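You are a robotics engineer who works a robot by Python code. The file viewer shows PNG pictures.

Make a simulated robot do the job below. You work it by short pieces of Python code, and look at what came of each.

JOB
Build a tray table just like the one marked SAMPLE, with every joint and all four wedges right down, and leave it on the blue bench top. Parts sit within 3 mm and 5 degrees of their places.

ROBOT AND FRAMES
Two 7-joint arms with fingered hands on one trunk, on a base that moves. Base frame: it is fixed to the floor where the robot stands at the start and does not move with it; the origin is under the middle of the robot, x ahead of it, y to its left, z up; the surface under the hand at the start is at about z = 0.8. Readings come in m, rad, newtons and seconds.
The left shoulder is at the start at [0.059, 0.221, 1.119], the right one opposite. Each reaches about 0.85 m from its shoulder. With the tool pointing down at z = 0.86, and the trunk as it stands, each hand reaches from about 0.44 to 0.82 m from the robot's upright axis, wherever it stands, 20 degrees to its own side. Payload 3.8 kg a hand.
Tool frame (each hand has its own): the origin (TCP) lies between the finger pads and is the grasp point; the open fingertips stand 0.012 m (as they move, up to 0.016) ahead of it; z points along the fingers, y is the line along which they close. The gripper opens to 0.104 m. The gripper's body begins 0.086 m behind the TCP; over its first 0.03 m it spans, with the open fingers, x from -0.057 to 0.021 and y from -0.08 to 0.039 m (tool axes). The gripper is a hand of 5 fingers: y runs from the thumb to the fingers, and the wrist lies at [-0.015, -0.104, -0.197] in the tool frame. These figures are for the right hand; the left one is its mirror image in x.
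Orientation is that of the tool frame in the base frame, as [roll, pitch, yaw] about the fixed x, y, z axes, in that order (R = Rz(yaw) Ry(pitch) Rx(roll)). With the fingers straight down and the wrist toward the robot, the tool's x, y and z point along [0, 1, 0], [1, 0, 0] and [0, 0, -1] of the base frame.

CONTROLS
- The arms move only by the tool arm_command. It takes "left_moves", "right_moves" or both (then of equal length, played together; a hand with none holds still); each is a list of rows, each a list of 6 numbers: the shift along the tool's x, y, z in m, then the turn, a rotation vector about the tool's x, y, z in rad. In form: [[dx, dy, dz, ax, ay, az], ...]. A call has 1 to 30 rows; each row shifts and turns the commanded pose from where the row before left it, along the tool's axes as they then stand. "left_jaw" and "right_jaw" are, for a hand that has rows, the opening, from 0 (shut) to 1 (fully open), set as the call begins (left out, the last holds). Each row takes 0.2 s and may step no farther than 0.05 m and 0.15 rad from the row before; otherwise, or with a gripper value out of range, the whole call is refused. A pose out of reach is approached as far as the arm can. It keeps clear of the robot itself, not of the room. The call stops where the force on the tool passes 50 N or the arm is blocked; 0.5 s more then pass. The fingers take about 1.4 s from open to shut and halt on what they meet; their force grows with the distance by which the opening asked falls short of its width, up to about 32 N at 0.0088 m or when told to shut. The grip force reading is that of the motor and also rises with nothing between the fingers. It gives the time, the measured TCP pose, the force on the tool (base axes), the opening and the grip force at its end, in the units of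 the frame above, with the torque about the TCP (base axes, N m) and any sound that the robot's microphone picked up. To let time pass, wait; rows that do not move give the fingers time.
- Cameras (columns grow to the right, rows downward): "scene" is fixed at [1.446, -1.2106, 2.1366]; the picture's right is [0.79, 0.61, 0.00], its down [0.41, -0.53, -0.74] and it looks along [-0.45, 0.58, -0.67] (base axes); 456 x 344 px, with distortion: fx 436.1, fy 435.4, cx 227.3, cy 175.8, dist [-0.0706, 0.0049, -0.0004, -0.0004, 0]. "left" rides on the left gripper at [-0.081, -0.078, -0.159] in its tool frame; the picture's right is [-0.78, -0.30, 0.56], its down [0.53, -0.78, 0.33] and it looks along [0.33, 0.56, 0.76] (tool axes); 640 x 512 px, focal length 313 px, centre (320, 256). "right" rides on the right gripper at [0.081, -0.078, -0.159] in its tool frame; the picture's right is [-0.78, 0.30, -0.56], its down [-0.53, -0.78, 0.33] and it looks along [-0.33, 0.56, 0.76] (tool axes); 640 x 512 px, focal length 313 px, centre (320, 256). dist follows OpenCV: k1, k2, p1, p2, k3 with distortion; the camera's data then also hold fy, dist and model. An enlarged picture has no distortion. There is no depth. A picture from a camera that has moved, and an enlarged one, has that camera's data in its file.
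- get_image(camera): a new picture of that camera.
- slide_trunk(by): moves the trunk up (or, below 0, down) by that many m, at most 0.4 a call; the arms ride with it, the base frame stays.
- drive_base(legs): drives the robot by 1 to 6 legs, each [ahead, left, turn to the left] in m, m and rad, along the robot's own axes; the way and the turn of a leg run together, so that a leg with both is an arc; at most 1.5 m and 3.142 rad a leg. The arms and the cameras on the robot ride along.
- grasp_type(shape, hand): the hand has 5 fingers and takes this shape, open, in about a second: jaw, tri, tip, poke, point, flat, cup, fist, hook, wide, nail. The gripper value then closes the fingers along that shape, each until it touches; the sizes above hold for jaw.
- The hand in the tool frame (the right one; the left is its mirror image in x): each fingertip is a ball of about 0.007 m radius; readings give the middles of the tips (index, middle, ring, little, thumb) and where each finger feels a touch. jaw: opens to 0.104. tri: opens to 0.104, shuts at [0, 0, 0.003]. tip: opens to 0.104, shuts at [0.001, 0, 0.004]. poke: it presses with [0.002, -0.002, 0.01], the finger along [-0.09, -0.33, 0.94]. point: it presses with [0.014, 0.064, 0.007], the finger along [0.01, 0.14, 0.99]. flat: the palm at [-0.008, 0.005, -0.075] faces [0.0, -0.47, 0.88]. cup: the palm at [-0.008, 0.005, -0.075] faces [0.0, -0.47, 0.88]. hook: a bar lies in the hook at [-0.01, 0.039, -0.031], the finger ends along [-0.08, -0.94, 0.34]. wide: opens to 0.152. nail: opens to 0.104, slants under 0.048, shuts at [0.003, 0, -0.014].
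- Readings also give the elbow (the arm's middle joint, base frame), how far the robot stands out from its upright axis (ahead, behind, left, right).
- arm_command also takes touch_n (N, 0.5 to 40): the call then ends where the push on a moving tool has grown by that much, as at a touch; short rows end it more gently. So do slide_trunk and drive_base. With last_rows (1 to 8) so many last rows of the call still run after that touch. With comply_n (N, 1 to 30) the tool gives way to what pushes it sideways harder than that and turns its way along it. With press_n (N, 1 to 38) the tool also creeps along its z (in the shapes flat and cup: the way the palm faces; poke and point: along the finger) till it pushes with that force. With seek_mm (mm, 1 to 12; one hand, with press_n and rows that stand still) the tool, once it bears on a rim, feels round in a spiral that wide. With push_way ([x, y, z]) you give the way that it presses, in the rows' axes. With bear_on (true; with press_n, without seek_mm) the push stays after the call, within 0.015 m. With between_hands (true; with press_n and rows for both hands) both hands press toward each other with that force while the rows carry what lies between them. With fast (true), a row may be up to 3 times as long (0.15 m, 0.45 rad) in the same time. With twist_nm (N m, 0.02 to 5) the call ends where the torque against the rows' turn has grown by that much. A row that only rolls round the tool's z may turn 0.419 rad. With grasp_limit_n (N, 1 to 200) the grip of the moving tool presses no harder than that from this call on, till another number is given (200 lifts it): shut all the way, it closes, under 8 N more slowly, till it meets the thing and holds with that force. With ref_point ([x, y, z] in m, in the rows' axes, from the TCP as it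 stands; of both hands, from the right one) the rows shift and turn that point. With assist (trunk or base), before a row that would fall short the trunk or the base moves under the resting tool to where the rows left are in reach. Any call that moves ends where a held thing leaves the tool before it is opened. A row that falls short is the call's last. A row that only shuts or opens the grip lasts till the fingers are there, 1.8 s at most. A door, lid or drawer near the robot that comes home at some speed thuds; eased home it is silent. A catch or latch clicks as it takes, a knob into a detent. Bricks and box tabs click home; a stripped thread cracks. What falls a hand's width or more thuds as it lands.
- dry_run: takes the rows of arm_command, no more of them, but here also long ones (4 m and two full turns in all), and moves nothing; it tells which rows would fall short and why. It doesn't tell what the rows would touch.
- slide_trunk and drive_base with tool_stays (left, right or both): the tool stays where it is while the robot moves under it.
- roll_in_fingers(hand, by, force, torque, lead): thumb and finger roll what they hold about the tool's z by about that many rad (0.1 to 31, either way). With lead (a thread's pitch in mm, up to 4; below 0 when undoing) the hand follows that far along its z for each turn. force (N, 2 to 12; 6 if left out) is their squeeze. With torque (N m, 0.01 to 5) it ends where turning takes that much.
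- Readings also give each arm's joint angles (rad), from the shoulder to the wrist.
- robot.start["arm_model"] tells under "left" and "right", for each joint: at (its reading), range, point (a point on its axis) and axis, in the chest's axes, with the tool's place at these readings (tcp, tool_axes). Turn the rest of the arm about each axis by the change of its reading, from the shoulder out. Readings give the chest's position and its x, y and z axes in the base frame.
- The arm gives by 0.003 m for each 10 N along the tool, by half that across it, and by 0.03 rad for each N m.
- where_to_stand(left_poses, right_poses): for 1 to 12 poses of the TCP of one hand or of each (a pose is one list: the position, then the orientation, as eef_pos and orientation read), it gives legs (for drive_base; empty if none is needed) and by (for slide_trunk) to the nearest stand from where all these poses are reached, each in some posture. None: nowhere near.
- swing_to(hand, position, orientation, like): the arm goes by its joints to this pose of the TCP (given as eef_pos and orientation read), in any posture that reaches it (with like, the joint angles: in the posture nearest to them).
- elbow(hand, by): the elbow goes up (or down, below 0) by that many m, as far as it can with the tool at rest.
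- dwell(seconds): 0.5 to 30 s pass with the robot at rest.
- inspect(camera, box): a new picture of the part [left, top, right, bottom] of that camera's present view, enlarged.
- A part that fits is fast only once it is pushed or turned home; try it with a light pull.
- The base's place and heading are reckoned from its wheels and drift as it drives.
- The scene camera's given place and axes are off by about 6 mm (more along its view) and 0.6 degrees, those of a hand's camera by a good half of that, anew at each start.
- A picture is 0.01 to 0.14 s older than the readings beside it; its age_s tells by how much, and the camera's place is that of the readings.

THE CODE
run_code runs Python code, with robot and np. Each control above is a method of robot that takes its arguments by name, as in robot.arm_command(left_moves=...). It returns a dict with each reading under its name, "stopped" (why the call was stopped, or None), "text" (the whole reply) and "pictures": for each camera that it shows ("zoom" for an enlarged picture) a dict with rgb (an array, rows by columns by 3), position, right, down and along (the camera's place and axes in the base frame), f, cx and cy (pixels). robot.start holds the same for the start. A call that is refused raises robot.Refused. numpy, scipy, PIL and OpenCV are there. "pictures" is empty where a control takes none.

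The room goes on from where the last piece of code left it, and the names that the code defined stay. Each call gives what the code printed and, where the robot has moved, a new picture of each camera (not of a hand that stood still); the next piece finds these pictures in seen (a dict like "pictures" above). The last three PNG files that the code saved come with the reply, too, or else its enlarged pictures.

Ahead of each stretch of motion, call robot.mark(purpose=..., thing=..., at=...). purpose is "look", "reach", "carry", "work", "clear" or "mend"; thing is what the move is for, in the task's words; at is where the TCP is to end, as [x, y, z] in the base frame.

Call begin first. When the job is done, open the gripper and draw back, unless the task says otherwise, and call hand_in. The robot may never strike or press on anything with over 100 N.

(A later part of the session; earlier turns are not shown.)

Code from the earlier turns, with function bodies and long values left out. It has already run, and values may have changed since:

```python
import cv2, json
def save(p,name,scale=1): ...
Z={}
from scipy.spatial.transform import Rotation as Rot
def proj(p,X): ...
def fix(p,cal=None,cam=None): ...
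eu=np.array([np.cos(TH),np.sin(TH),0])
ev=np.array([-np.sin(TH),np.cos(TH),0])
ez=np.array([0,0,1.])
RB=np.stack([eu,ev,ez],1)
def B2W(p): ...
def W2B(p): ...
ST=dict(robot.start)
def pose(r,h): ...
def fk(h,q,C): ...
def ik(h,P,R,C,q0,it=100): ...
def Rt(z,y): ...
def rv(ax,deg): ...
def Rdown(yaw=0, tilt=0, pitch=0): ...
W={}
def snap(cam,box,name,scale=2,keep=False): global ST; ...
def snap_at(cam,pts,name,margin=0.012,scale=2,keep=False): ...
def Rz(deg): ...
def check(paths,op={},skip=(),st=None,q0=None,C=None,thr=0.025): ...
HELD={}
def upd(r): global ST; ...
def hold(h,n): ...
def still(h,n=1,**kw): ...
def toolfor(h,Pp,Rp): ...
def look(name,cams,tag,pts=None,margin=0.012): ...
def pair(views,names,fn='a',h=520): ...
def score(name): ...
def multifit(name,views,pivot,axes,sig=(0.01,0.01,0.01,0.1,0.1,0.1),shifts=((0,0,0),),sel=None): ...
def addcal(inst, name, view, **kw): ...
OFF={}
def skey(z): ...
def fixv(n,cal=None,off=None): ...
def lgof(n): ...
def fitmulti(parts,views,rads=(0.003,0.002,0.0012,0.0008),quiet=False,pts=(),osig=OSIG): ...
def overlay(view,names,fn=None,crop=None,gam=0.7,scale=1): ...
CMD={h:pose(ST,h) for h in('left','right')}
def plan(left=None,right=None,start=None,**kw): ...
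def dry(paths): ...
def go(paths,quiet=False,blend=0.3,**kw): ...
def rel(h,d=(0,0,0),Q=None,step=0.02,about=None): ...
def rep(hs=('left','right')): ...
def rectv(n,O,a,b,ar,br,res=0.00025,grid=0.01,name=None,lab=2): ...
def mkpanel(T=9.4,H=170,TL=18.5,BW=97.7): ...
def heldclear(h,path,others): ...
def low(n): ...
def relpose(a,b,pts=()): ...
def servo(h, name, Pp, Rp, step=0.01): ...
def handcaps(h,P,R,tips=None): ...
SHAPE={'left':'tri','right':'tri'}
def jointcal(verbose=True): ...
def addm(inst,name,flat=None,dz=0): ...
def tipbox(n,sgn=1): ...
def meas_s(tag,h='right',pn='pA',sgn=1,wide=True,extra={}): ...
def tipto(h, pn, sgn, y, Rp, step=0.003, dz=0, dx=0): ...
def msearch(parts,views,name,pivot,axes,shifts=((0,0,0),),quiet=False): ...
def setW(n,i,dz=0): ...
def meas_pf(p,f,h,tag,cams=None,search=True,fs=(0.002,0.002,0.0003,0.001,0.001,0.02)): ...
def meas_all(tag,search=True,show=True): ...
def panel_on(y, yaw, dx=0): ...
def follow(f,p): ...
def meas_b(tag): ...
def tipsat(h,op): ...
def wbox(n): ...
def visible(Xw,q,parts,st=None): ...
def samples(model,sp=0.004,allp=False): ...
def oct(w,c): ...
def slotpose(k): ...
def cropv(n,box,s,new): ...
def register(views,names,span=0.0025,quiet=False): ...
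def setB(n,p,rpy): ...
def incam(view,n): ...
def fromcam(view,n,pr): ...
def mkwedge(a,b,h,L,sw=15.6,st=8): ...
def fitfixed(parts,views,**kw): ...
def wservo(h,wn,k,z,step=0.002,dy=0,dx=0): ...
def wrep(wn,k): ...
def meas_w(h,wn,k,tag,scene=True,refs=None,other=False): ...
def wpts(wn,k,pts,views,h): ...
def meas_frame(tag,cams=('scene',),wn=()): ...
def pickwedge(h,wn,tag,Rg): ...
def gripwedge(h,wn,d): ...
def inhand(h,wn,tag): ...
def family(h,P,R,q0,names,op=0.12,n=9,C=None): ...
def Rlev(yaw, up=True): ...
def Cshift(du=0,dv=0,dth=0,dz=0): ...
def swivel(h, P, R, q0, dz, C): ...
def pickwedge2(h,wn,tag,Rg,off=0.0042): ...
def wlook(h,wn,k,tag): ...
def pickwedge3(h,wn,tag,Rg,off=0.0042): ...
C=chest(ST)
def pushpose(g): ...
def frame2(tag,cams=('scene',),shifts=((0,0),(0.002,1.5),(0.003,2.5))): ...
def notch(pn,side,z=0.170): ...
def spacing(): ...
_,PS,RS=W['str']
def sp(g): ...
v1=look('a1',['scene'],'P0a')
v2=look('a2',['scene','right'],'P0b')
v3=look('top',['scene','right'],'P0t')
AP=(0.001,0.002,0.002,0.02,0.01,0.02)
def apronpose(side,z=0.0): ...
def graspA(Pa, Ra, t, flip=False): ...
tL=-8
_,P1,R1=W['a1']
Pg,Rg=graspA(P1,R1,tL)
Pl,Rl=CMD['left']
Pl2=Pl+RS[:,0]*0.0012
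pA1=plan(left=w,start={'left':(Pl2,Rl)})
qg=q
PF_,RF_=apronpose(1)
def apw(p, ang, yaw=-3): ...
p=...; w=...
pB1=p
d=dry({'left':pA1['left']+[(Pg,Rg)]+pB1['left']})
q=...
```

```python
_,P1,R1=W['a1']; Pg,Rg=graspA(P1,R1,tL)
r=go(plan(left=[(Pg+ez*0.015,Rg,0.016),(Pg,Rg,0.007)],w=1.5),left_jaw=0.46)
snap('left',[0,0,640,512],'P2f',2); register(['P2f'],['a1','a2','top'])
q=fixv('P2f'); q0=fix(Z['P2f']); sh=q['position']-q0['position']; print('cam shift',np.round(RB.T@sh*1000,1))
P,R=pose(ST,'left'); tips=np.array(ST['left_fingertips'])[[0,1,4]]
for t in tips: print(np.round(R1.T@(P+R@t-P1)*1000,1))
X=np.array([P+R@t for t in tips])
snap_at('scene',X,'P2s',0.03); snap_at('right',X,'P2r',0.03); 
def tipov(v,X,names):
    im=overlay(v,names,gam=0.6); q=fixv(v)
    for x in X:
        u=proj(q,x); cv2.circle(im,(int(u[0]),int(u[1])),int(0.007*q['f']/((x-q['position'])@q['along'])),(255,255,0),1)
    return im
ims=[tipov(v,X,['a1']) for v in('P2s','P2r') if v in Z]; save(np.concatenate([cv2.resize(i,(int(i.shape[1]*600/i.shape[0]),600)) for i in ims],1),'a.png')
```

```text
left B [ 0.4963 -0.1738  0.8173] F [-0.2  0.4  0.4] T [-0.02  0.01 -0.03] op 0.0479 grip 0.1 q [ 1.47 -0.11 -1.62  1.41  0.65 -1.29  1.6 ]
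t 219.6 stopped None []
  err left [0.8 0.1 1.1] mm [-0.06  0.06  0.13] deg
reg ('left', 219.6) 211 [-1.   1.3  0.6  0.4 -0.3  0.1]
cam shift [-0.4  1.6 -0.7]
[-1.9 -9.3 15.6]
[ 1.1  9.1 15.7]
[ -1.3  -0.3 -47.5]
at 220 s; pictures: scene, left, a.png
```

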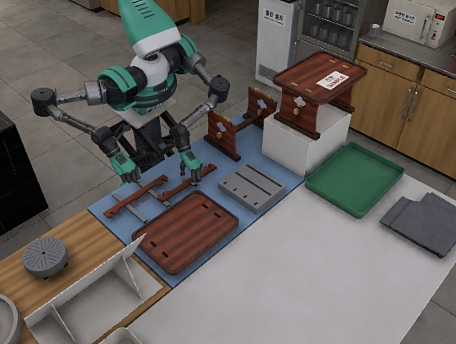

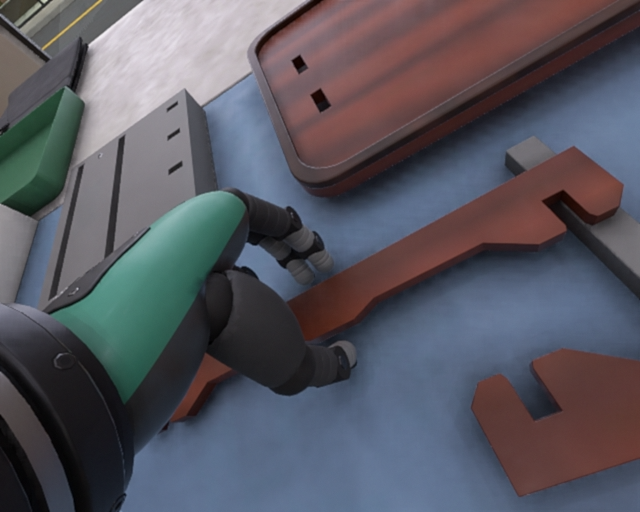

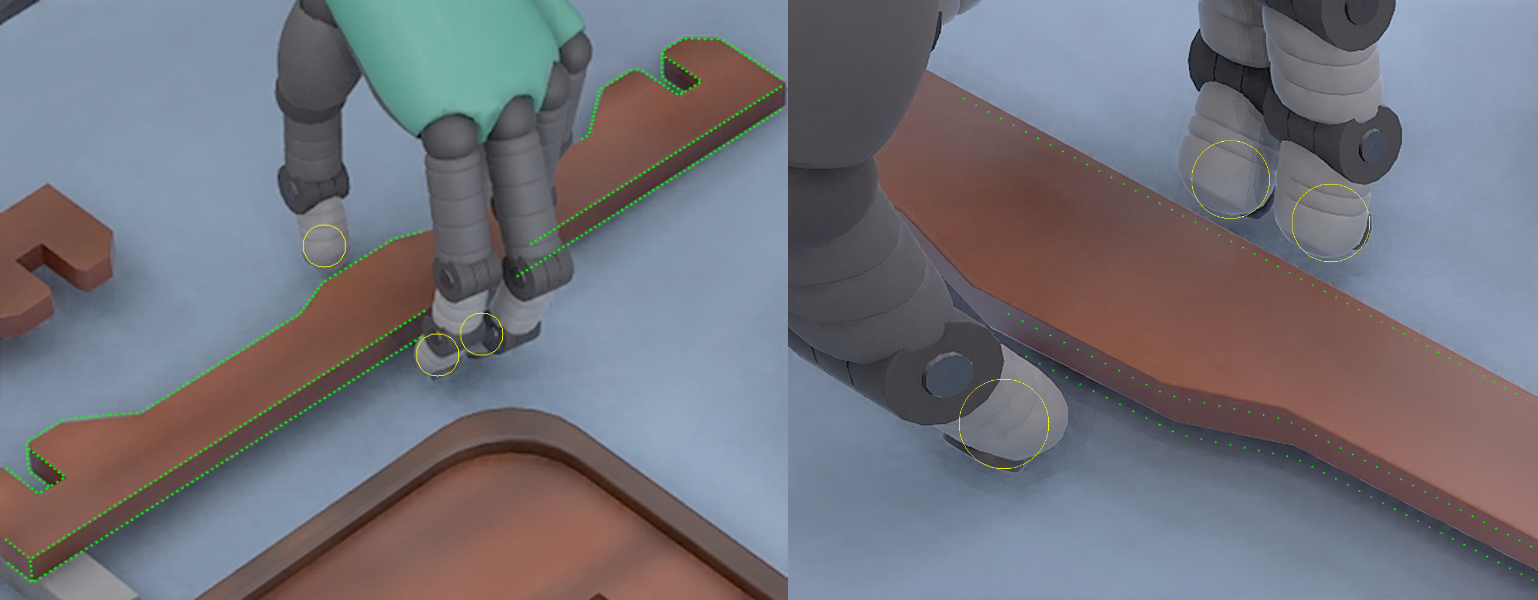

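```python
r=go(plan(left=[rel('left',-ez*0.0006-ev*0.0008)],w=0.01),quiet=True,blend=0)
still('left',1,left_jaw=0.0,grasp_limit_n=26)
AP=(0.001,0.002,0.002,0.03,0.02,0.03)
def meas_ap(n,h,tag,cams,refs=None):
    snap(h,[0,0,640,512],tag+'f',2); vs=[tag+'f']+look(n,cams,tag)
    if refs: register([tag+'f'],refs)
    return vs
vs=meas_ap('a1','left','P3',['scene'],['a2','top']); fitfixed({'a1':AP},vs,rads=(0.002,0.0012,0.0008)); hold('left','a1')
print(np.round(HELD['left'][1]*1000,1),np.round(np.degrees(Rot.from_matrix((Rg.T@R1).T@HELD['left'][2]).as_rotvec()),2))
print(ST['left_fingertips'])
```

```text
left B [ 0.497  -0.1746  0.8163] F [-0.   0.4 -0.2] T [-0.03 -0.02 -0.01] op 0.0279 grip 26.4 q [ 1.47 -0.11 -1.62  1.41  0.65 -1.29  1.6 ]
t 221.4 stopped None ['left_touch: [[-0.0079, 0.0157, 0.0038], [0.0086, 0.0153, 0.0026], -, -, [-0.0006, -0.017, 0.0023]]']
reg ('left', 221.4) 124 [-1.1  0.9  1.  -0.1 -0.2 -0. ]
a1 B [ 0.5106 -0.174   0.8134] rpy [-88.08  87.33 -87.6 ] [('P3f', 169, 0.25), ('P3s', 268, 0.19)]
  off {('left', 221.4): [0.0, 0.0, -0.0, -0.0, 0.0, -0.0]}
[ 1.  13.7  2.7] [-0.26 -0.07  0.1 ]
[[-0.0075, 0.0197, 0.0042], [0.0086, 0.0202, 0.0032], [0.025, -0.0069, -0.0581], [0.0358, -0.0073, -0.0641], [-0.0006, -0.0223, 0.002]]
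at 221 s; pictures: scene, left, 895_zoom.png, 897_zoom.png
```

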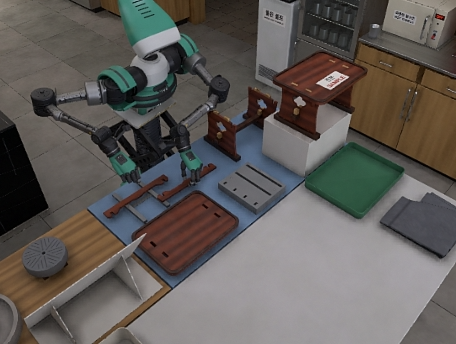

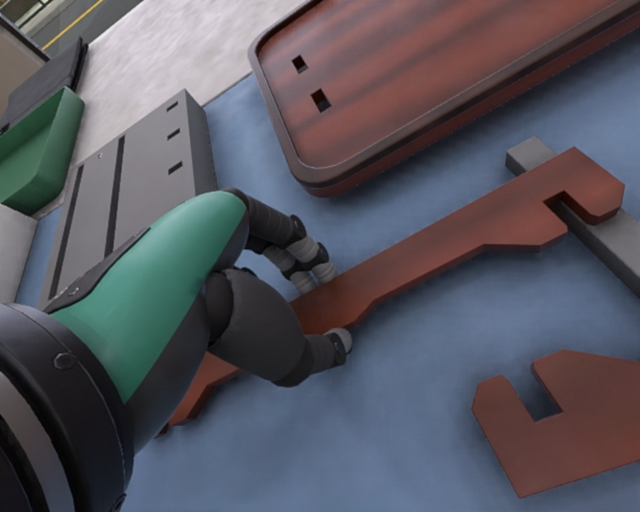

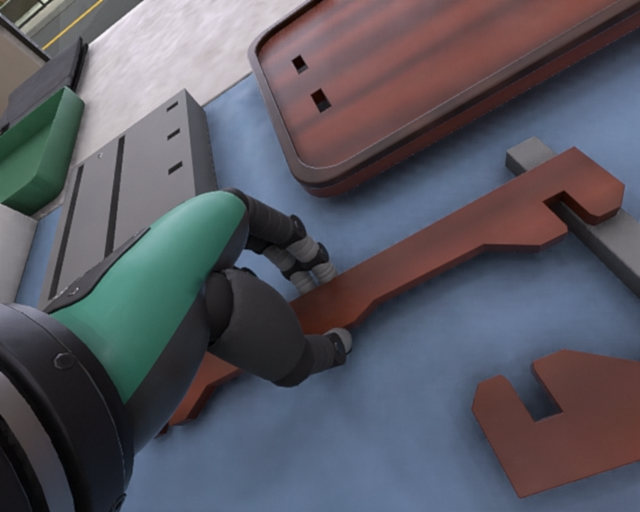

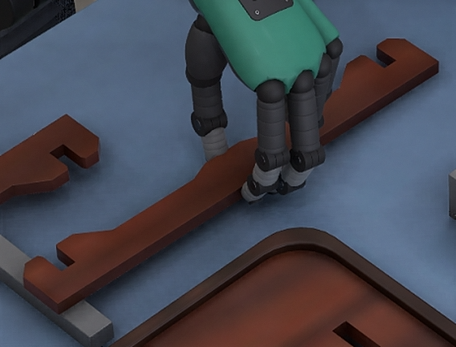

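```python
PF_,RF_=apronpose(1)
robot.mark(purpose='carry',thing='first apron to the far notches',at=[float(x) for x in toolfor('left',PF_,RF_)[0]])
H0=HELD['left']
r=go(plan(left=[rel('left',ez*0.012,step=0.006),rel('left',ez*0.05,step=0.015)],w=1.5))
def meas_held(n,h,tag,cams=('scene',),refs=None,sig=(0.001,0.0015,0.001,0.05,0.05,0.05),angs=(0,)):
    vs=meas_ap(n,h,tag,cams,refs); mk,P0,R0=W[n]; best=None; Ph,Rh=pose(ST,h)
    for ax in range(3):
      for a_ in angs:
        if a_==0 and ax>0: continue
        Q=rv(Rh[:,ax],a_); W[n]=(mk,Ph+Q@(P0-Ph),Q@R0); s=fitfixed({n:sig},vs,rads=(0.003,0.0015,0.0008),quiet=True)
        if best is None or s>best[0]: best=(s,W[n])
    W[n]=best[1]; old=HELD[h]; hold(h,n)
    print('score',round(best[0]),'in hand',np.round(HELD[h][1]*1000,1),'turned (tool axes)',np.round(np.degrees(Rot.from_matrix(HELD[h][2]@old[2].T).as_rotvec()),2))
    return vs
vs=meas_held('a1','left','P4',refs=['a2','top'],angs=(0,2,-2)); pair(vs,['a1'],h=560)
```

```text
left B [ 0.4972 -0.1748  0.8672] F [ 0.1 -0.7 -0.4] T [ 0.   -0.03  0.01] op 0.0244 grip 25.5 q [ 1.52 -0.11 -1.53  1.45  0.71 -1.38  1.56]
t 223.3 stopped None ['left_touch: [[-0.0078, 0.0157, 0.0038], [0.0103, 0.0149, 0.0021], -, -, [-0.0001, -0.0176, 0.0026]]']
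  err left [ 1.2 -0.2  0.8] mm [-0.08  0.02  0.04] deg
reg ('left', 223.3) 114 [-0.  -0.6  0.8  0.3 -0.1  0.3]
score 208 in hand [ 0.4 15.3  3.8] turned (tool axes) [ 0.49  0.7  -0.77]
at 223 s; pictures: scene, left, a.png
```

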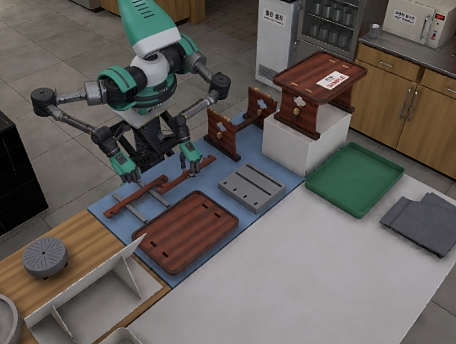

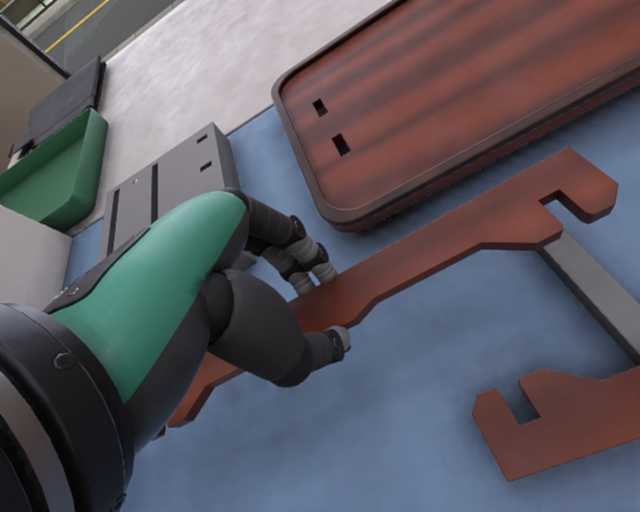

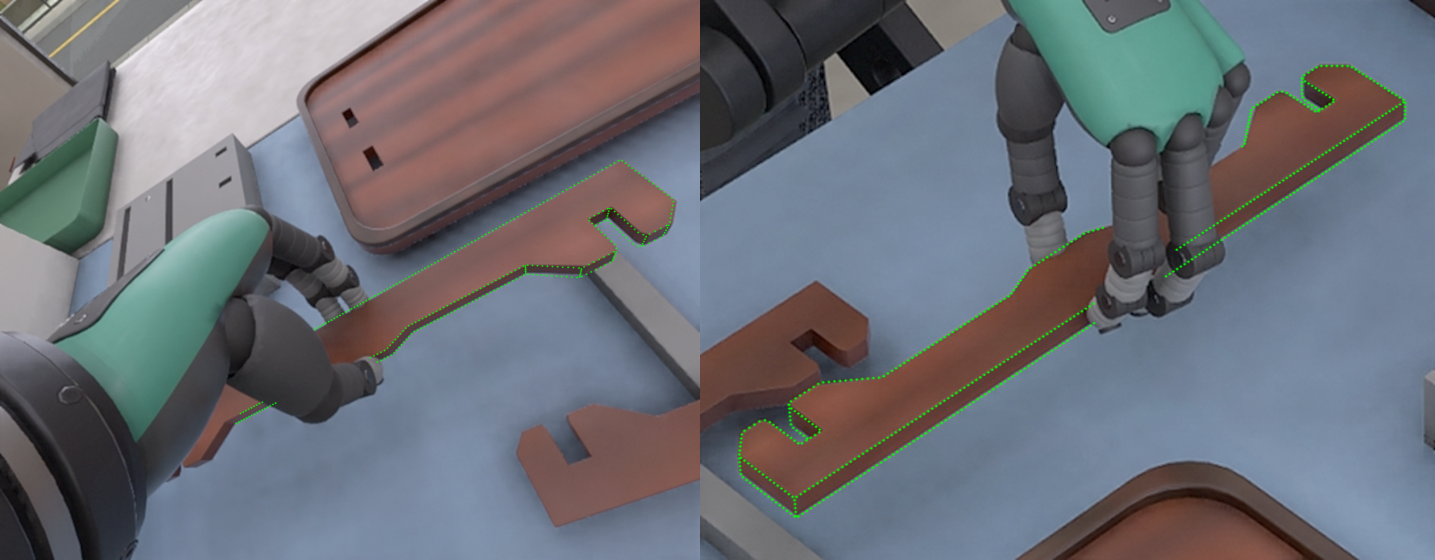

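```python
w=[apw((0.52,-0.13,0.98),10,0),apw((0.52,-0.02,1.09),35),apw((0.53,0.15,1.11),55),apw((0.525,0.228,1.10),80),toolfor('left',PF_+ez*0.060,RF_)+(0.015,)]
p=plan(left=w,step=0.032,rstep=0.085,w=3); q=check(p,{'left':0.3},skip=('a1',),thr=0.05); heldclear('left',p['left'],['pA','pB','box','sample','rack','top','a2']); d=dry(p)
if d['text'].startswith('every'):
    r=go(p)
    vs=meas_held('a1','left','P5',refs=['pA','pB','str'],angs=(0,3,-3)); pair(vs,['a1','pA','pB'],h=600)
```

```text
rows 26 ikerr {'left': np.float64(0.0001)} margin {'left': 0.06} {'left': [1.21, 1.26, -1.61, 2.18, -1.46, -1.19, 2.42]}
  close: {('left', 'pA'): (0.046, 'wrist', 21), ('left', 'pB'): (0.037, 'forearm', 0)}
  held: {'pA': (0.02, 25), 'pB': (0.019, 7), 'box': (0.069, 24), 'sample': (0.059, 16), 'rack': (0.1, 0), 'top': (0.059, 0), 'a2': (0.068, 0)}
DRY every row is in reach
left B [0.5057 0.2271 1.0378] F [-0.5  0.3 -0.7] T [-0.    0.01  0.03] op 0.023 grip 25.9 q [ 1.29  1.25 -1.69  2.18 -1.45 -1.2   2.42]
t 229.0 stopped None ['left_touch: [[-0.0075, 0.0148, 0.004], [0.01, 0.0149, 0.0029], -, -, [0.001, -0.0164, 0.0031]]']
  err left [ 0.4 -1.1  0.3] mm [ 0.15 -0.16 -0.29] deg
reg ('left', 229.0) 57 [ 1.  -1.   1.8  0.1  0.1 -0.1]
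score 258 in hand [ 2.2 15.   2.9] turned (tool axes) [1.27 0.01 1.82]
at 229 s; pictures: scene, left, a.png
```

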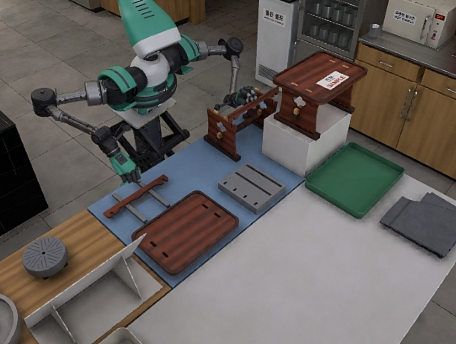

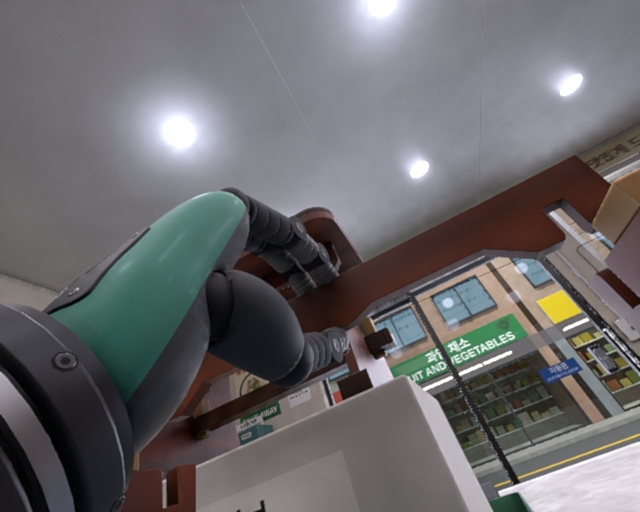

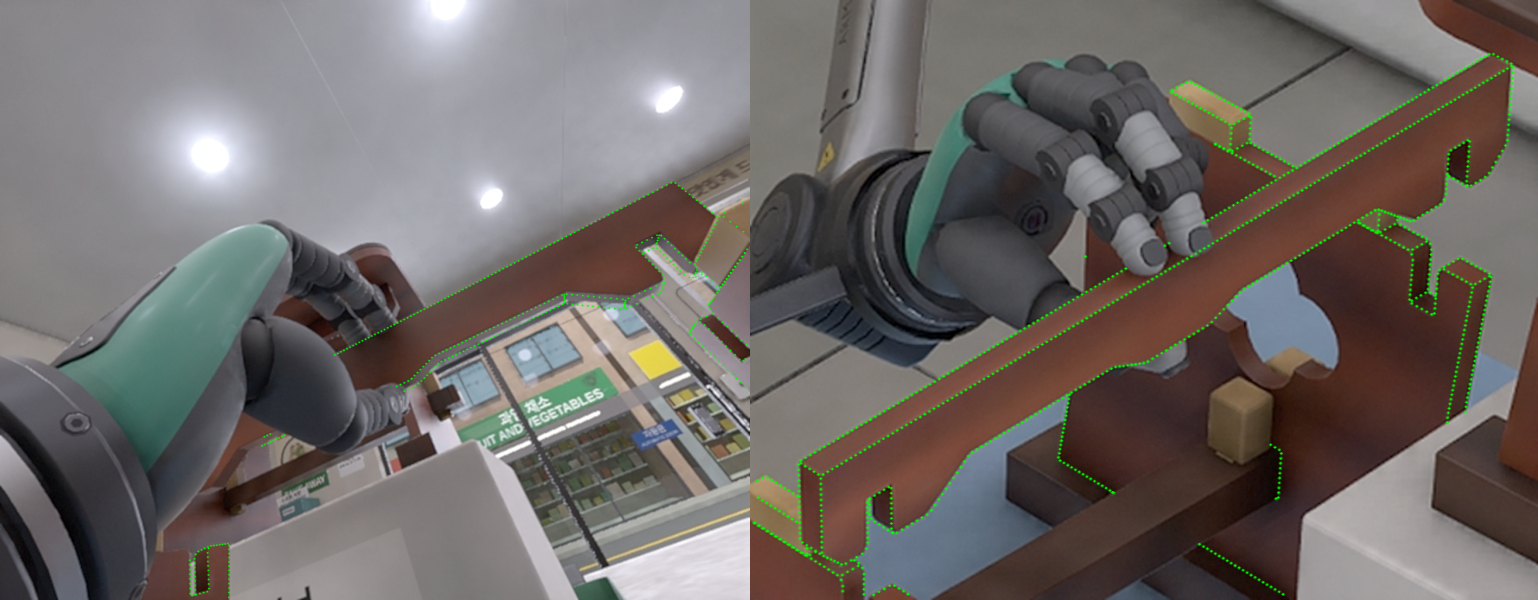

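```python
def aprep(n,side):
    PT,RT=apronpose(side); _,P,R=W[n]
    if R[:,1]@RT[:,1]<0: R=R@np.diag([-1,-1,1]); W[n]=(W[n][0],P,R)
    o=[]
    for pn,s in(('pB',-1),('pA',1)):
        o.append(np.round(RT.T@(P+R@[0,0.135*s,-0.040]-notch(pn,side))*1000,1).tolist())
    print('lugs vs notch mouths: right',o[0],'left',o[1],'rpy',np.round(np.degrees(Rot.from_matrix(RT.T@R).as_euler('xyz')),2),'top',np.round(RT.T@(P-PT)*1000,1))
def meas_apn(n,h,side,tag,others=(),show=True,reg=True):
    vs=[]; zs=[]
    snap(h,[0,0,640,512],tag+'f',2); vh=[tag+'f']
    for pn,s in(('pB',-1),('pA',1)):
        N=notch(pn,side); _,P,R=W[n]; E=P+R@[0,0.135*s*np.sign(R[:,1]@ev),0]
        pts=np.array([c+d*0.022 for c in(N-ez*0.015,E) for d in(eu,-eu,ev,-ev)])
        for c in ('scene',h)+tuple(others):
            nm=tag+pn[1]+c[0]
            if snap_at(c,pts,nm,0.008) is not None: zs.append(nm)
    vs=look('pB',['scene'],tag+'b')+look('pA',['scene'],tag+'a')+look(n,['scene'],tag+'n')
    PN=(0.0006,0.0006,0.0002,0.012,0.001,0.006)
    # hand camera: register on the panels first, then everything together
    if reg: register([v for v in vh+zs if Z[v]['cam']==h],['pA','pB'],span=0.002,quiet=True)
    for c in others:
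        vo=[v for v in zs if Z[v]['cam']==c]
        if vo: register(vo,['pA','pB'],span=0.002,quiet=True)
    best=None; W0=dict(W); O0=dict(OFF); Ph,Rh=pose(ST,h)
    for a_ in(0,1.2,-1.2):
        W.update(W0); OFF.update(O0); mk,P0,R0=W0[n]; Q=rv(Rh[:,2],a_); W[n]=(mk,Ph+Q@(P0-Ph),Q@R0)
        s=fitmulti({n:(0.002,0.002,0.002,0.03,0.03,0.03),'pA':PN,'pB':PN},vh+zs+vs,rads=(0.0025,0.0014,0.0008),quiet=True)
        if best is None or s>best[0]: best=(s,dict(W),dict(OFF))
    W.update(best[1]); OFF.update(best[2])
    if h in HELD: hold(h,n)
    print('score',round(best[0]),np.round(OFF[skey(Z[tag+'f'])]*1000,1),end=' '); aprep(n,side); spacing()
    if show:
        ims=[cv2.resize(overlay(v,[n,'pA','pB'],gam=0.55),(640,500),interpolation=cv2.INTER_AREA) for v in zs]
        if len(ims)%2: ims.append(ims[0]*0)
        k=len(ims)//2; save(np.concatenate([np.concatenate(ims[:k],1),np.concatenate(ims[k:],1)],0),'a.png')
    return zs
zs=meas_apn('a1','left',1,'P6')
```

```text
score 1676 [ 0.5 -0.8  1.2  1.4 -0.  -1.9] lugs vs notch mouths: right [-1.2, 2.2, 15.6] left [0.0, 1.9, 25.4] rpy [ 2.11  0.9  -0.23] top [ 0.   0.6 60.5]
notch spacing far/near [np.float64(270.2), np.float64(270.3)] base 269.8 heading [np.float64(-2.29), np.float64(-2.29)]
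at 229 s; pictures: a.png
```

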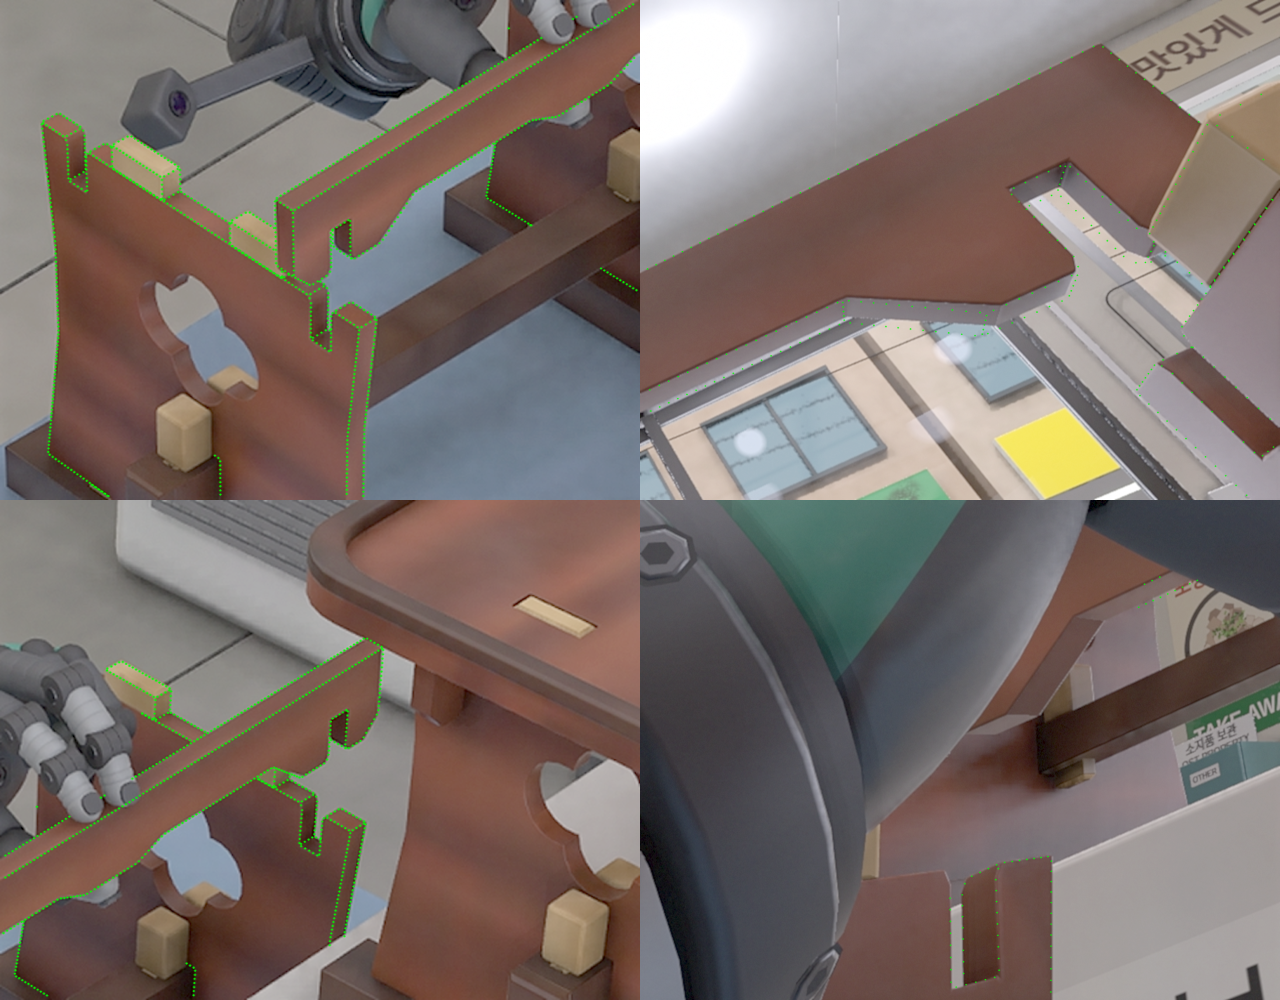

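```python
def aservo(h,n,side,z,step=0.004,dx=0,dy=0,roll=0):
    PT,RT=apronpose(side); return servo(h,n,PT+ez*z+RT[:,0]*dx+RT[:,1]*dy,RT@rv([1,0,0],roll),step)
r=go(plan(left=[aservo('left','a1',1,0.050,0.004),aservo('left','a1',1,0.043,0.004)],rstep=0.015,w=2),touch_n=4)
zs=meas_apn('a1','left',1,'P7')
```

```text
left B [0.505  0.227  1.0205] F [ 0.6 -1.2 -0.7] T [ 0.01  0.   -0.02] op 0.0226 grip 25.8 q [ 1.24  1.21 -1.7   2.14 -1.48 -1.27  2.44]
t 230.7 stopped None ['left_touch: [[-0.0087, 0.015, 0.0047], [0.0073, 0.0148, 0.0032], -, -, [-0.0008, -0.0168, 0.0033]]']
  err left [-0.8  0.8  0.3] mm [0.25 0.1  0.07] deg
score 1778 [-1.3  0.4  1.4  0.5 -1.4  0.6] lugs vs notch mouths: right [-0.8, -1.5, 4.0] left [-0.5, -1.9, 3.3] rpy [-0.13 -0.49 -0.06] top [-1.  -1.6 43.6]
notch spacing far/near [np.float64(270.4), np.float64(270.3)] base 270.1 heading [np.float64(-2.24), np.float64(-2.24)]
at 231 s; pictures: scene, left, a.png
```

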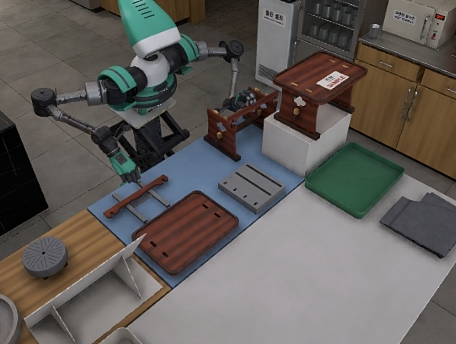

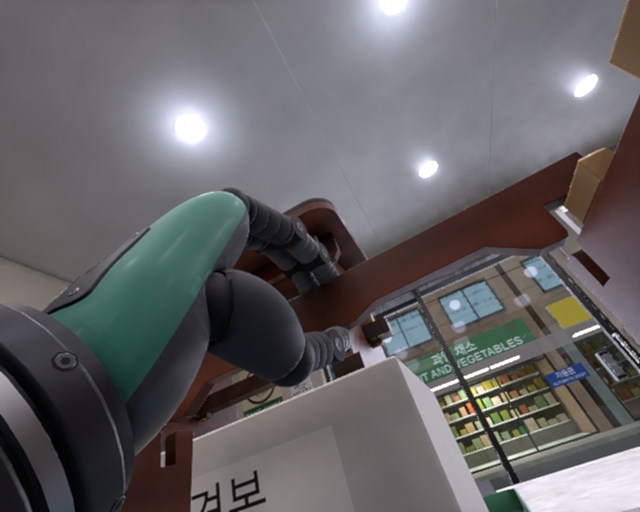

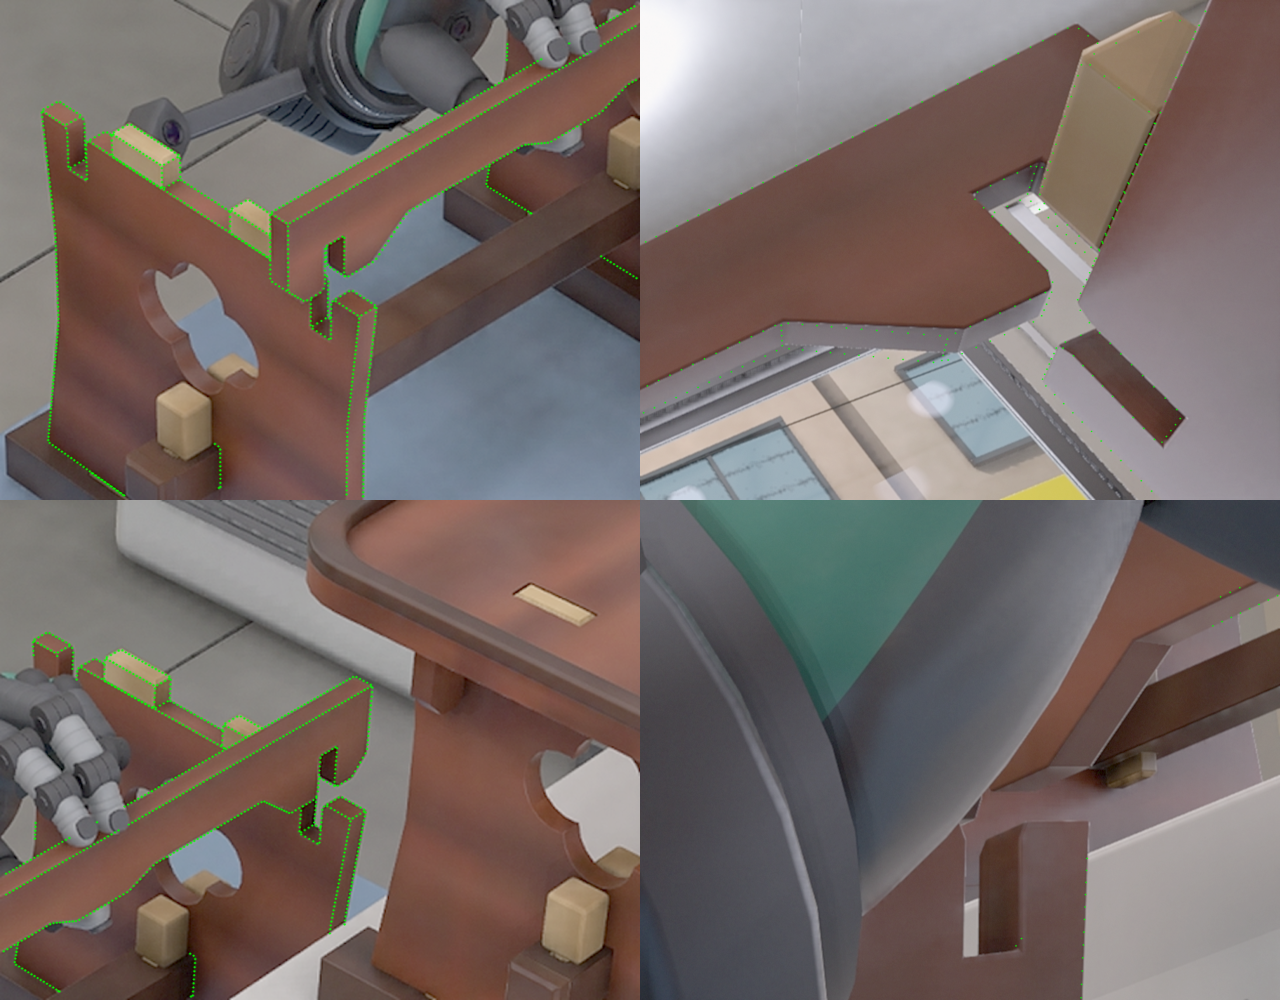

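```python
robot.mark(purpose='work',thing='first apron into the far notches',at=[float(x) for x in toolfor('left',*apronpose(1))[0]])
r=go(plan(left=[aservo('left','a1',1,0.040,0.002),aservo('left','a1',1,0.024,0.004)],rstep=0.015,w=1.5),touch_n=3)
zs=meas_apn('a1','left',1,'P8')
```

```text
left B [0.5074 0.228  0.9995] F [ 0.4  1.1 -0.1] T [ 0.02 -0.03  0.07] op 0.0226 grip 25.7 q [ 1.21  1.18 -1.71  2.09 -1.51 -1.3   2.47]
t 232.6 stopped None ['left_touch: [[-0.0082, 0.0154, 0.0036], [0.0068, 0.0148, 0.0022], -, -, [0.0004, -0.0166, 0.0032]]']
  err left [ 1.2 -0.4 -1.3] mm [-0.35 -0.05 -0.16] deg
score 1727 [-0.9 -1.8  0.9  1.6 -0.3 -2. ] lugs vs notch mouths: right [0.6, 0.4, -15.0] left [0.5, -0.2, -17.7] rpy [-0.58  0.01  0.  ] top [ 0.6  0.5 23.7]
notch spacing far/near [np.float64(270.6), np.float64(270.5)] base 270.3 heading [np.float64(-2.22), np.float64(-2.22)]
at 233 s; pictures: scene, left, a.png
```

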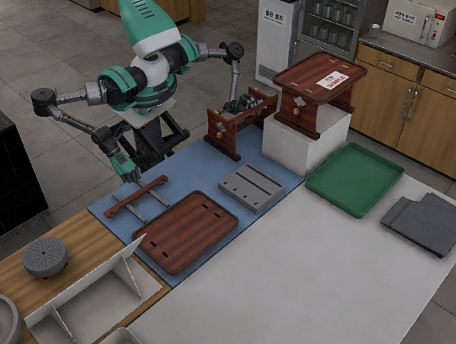

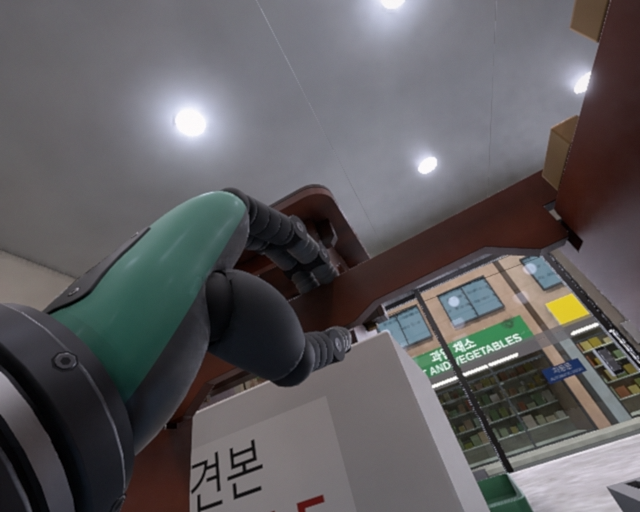

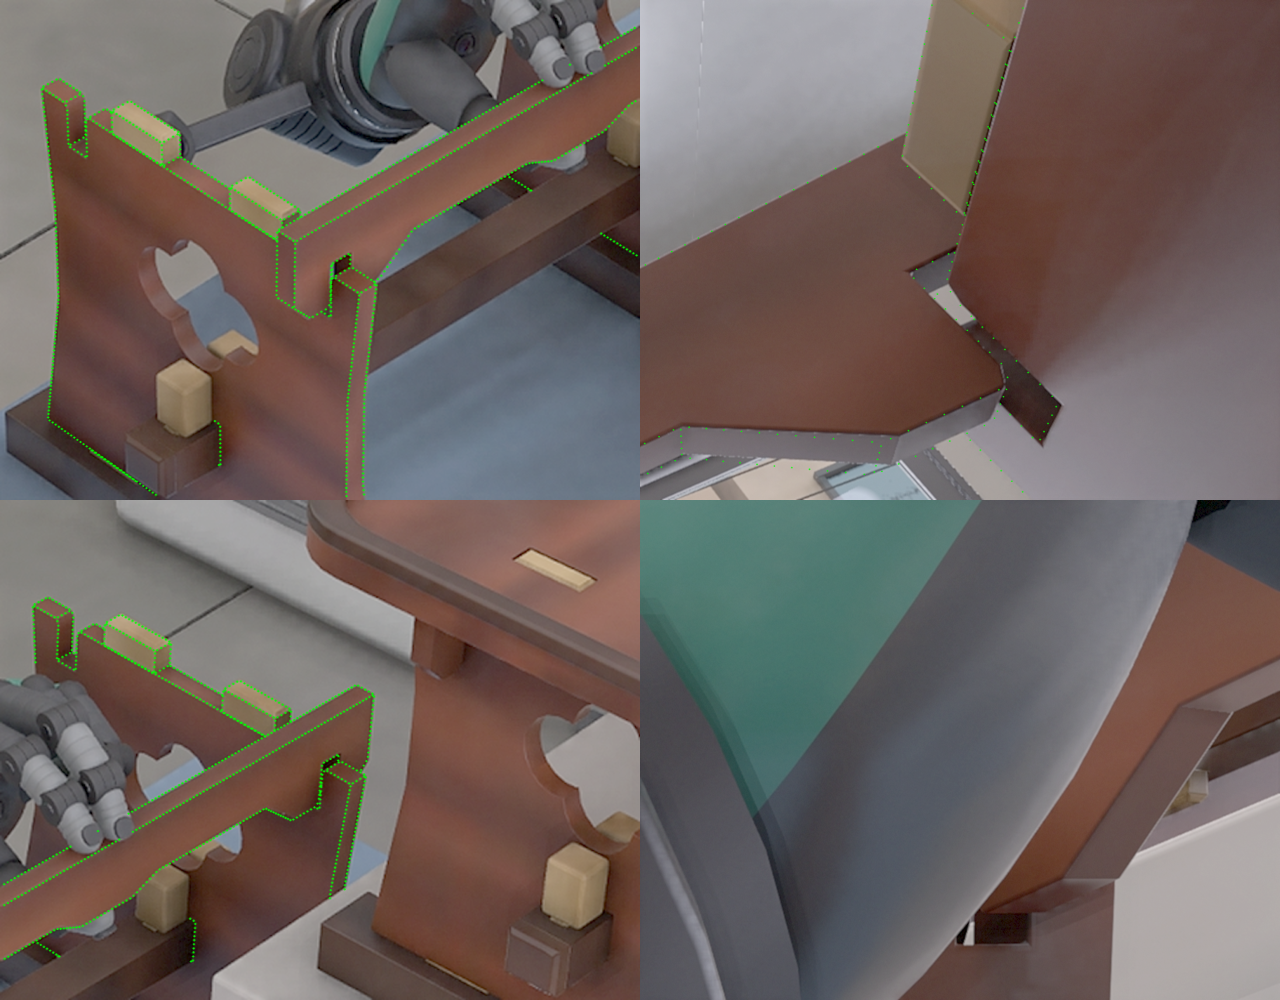

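```python
r=go(plan(left=[aservo('left','a1',1,0.021,0.0015),aservo('left','a1',1,0.015,0.002),aservo('left','a1',1,-0.003,0.0035)],rstep=0.01,w=1),touch_n=6)
zs=meas_apn('a1','left',1,'P9')
```

```text
left B [0.5061 0.2278 0.976 ] F [ 1.  -0.5  3.5] T [ 0.05 -0.    0.01] op 0.0223 grip 26.6 q [ 1.17  1.14 -1.72  2.03 -1.56 -1.34  2.47]
t 235.0 stopped None ['left_touch: [[-0.008, 0.0147, 0.0041], [0.0091, 0.014, 0.0038], -, -, [-0.0001, -0.0168, 0.0035]]']
  err left [-0.4 -0.   2.8] mm [-0.03 -0.23  0.53] deg
score 1739 [-0.4  0.   1.1  0.1 -0.1 -1.8] lugs vs notch mouths: right [-1.0, 0.2, -40.7] left [0.1, -0.4, -40.2] rpy [ 0.05  0.57 -0.22] top [-0.  -0.1 -0.5]
notch spacing far/near [np.float64(270.7), np.float64(270.3)] base 270.4 heading [np.float64(-2.17), np.float64(-2.17)]
at 235 s; pictures: scene, left, a.png
```

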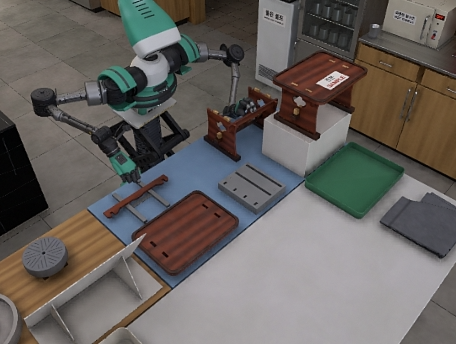

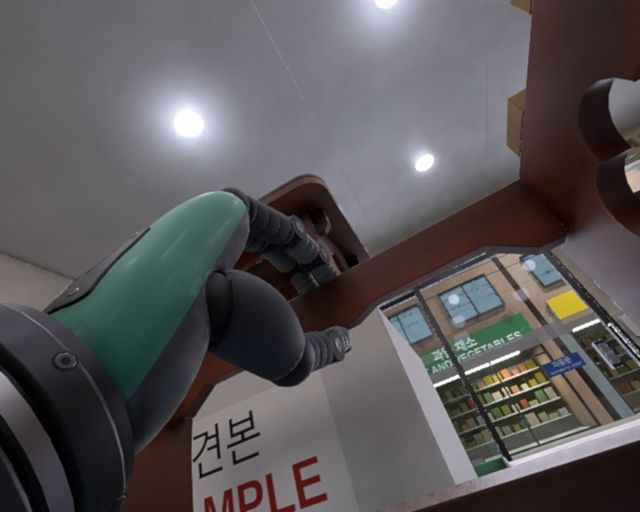

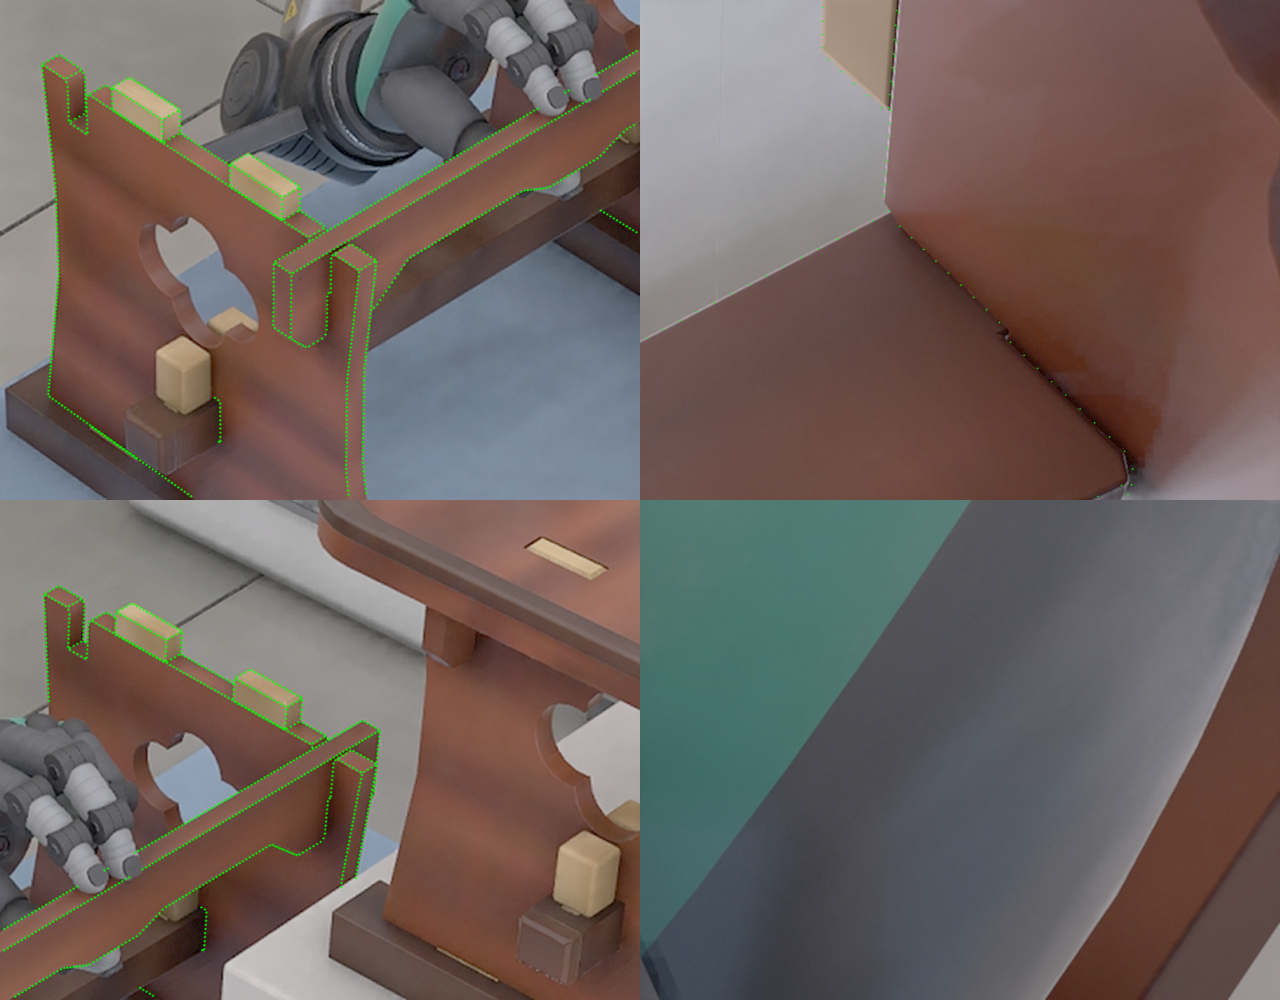

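```python
z0=pose(ST,'left')[0][2]
r=go(plan(left=[rel('left',-ez*0.003,step=0.001)],w=0.01),blend=0,touch_n=6)
print('sank',(z0-pose(ST,'left')[0][2])*1000)
robot.mark(purpose='clear',thing='first apron',at=[float(x) for x in pose(ST,'left')[0]])
HELD.pop('left',None); W['a1']=('apron',)+apronpose(1)
P,R=pose(ST,'left'); dz=P[2]-CMD['left'][0][2]
r=go(plan(left=[rel('left',ez*(dz+0.0008),step=0.0012)],w=0.01),blend=0,left_jaw=0.48)
snap('scene',[0,170,230,344],'Q1s',2); save(overlay('Q1s',['top','a2'],gam=0.7),'a.png')
snap('right',[320,0,640,256],'Q1r',2); save(overlay('Q1r',['top'],gam=0.7),'b.png')
```

```text
left B [0.5062 0.2278 0.9746] F [0.5 0.1 8.7] T [ 0.   -0.01  0.  ] op 0.0226 grip 26.5 q [ 1.16  1.14 -1.72  2.02 -1.56 -1.35  2.48]
t 236.3 stopped None ['left_touch: [[-0.0083, 0.0169, 0.004], [0.0074, 0.0168, 0.0045], -, -, [0.0007, -0.0151, 0.003]]']
  err left [-0.   0.   2.4] mm [-0.06 -0.35 -0.01] deg
sank 1.3999999999999568
left B [0.5051 0.2277 0.9735] F [0.4 0.3 0.2] T [0. 0. 0.] op 0.0472 grip 0.1 q [ 1.16  1.14 -1.72  2.03 -1.56 -1.34  2.47]
t 237.4 stopped None []
  err left [-1.1 -0.  -1.9] mm [-0.03  0.11  0.1 ] deg
at 237 s; pictures: scene, left, a.png, b.png
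```

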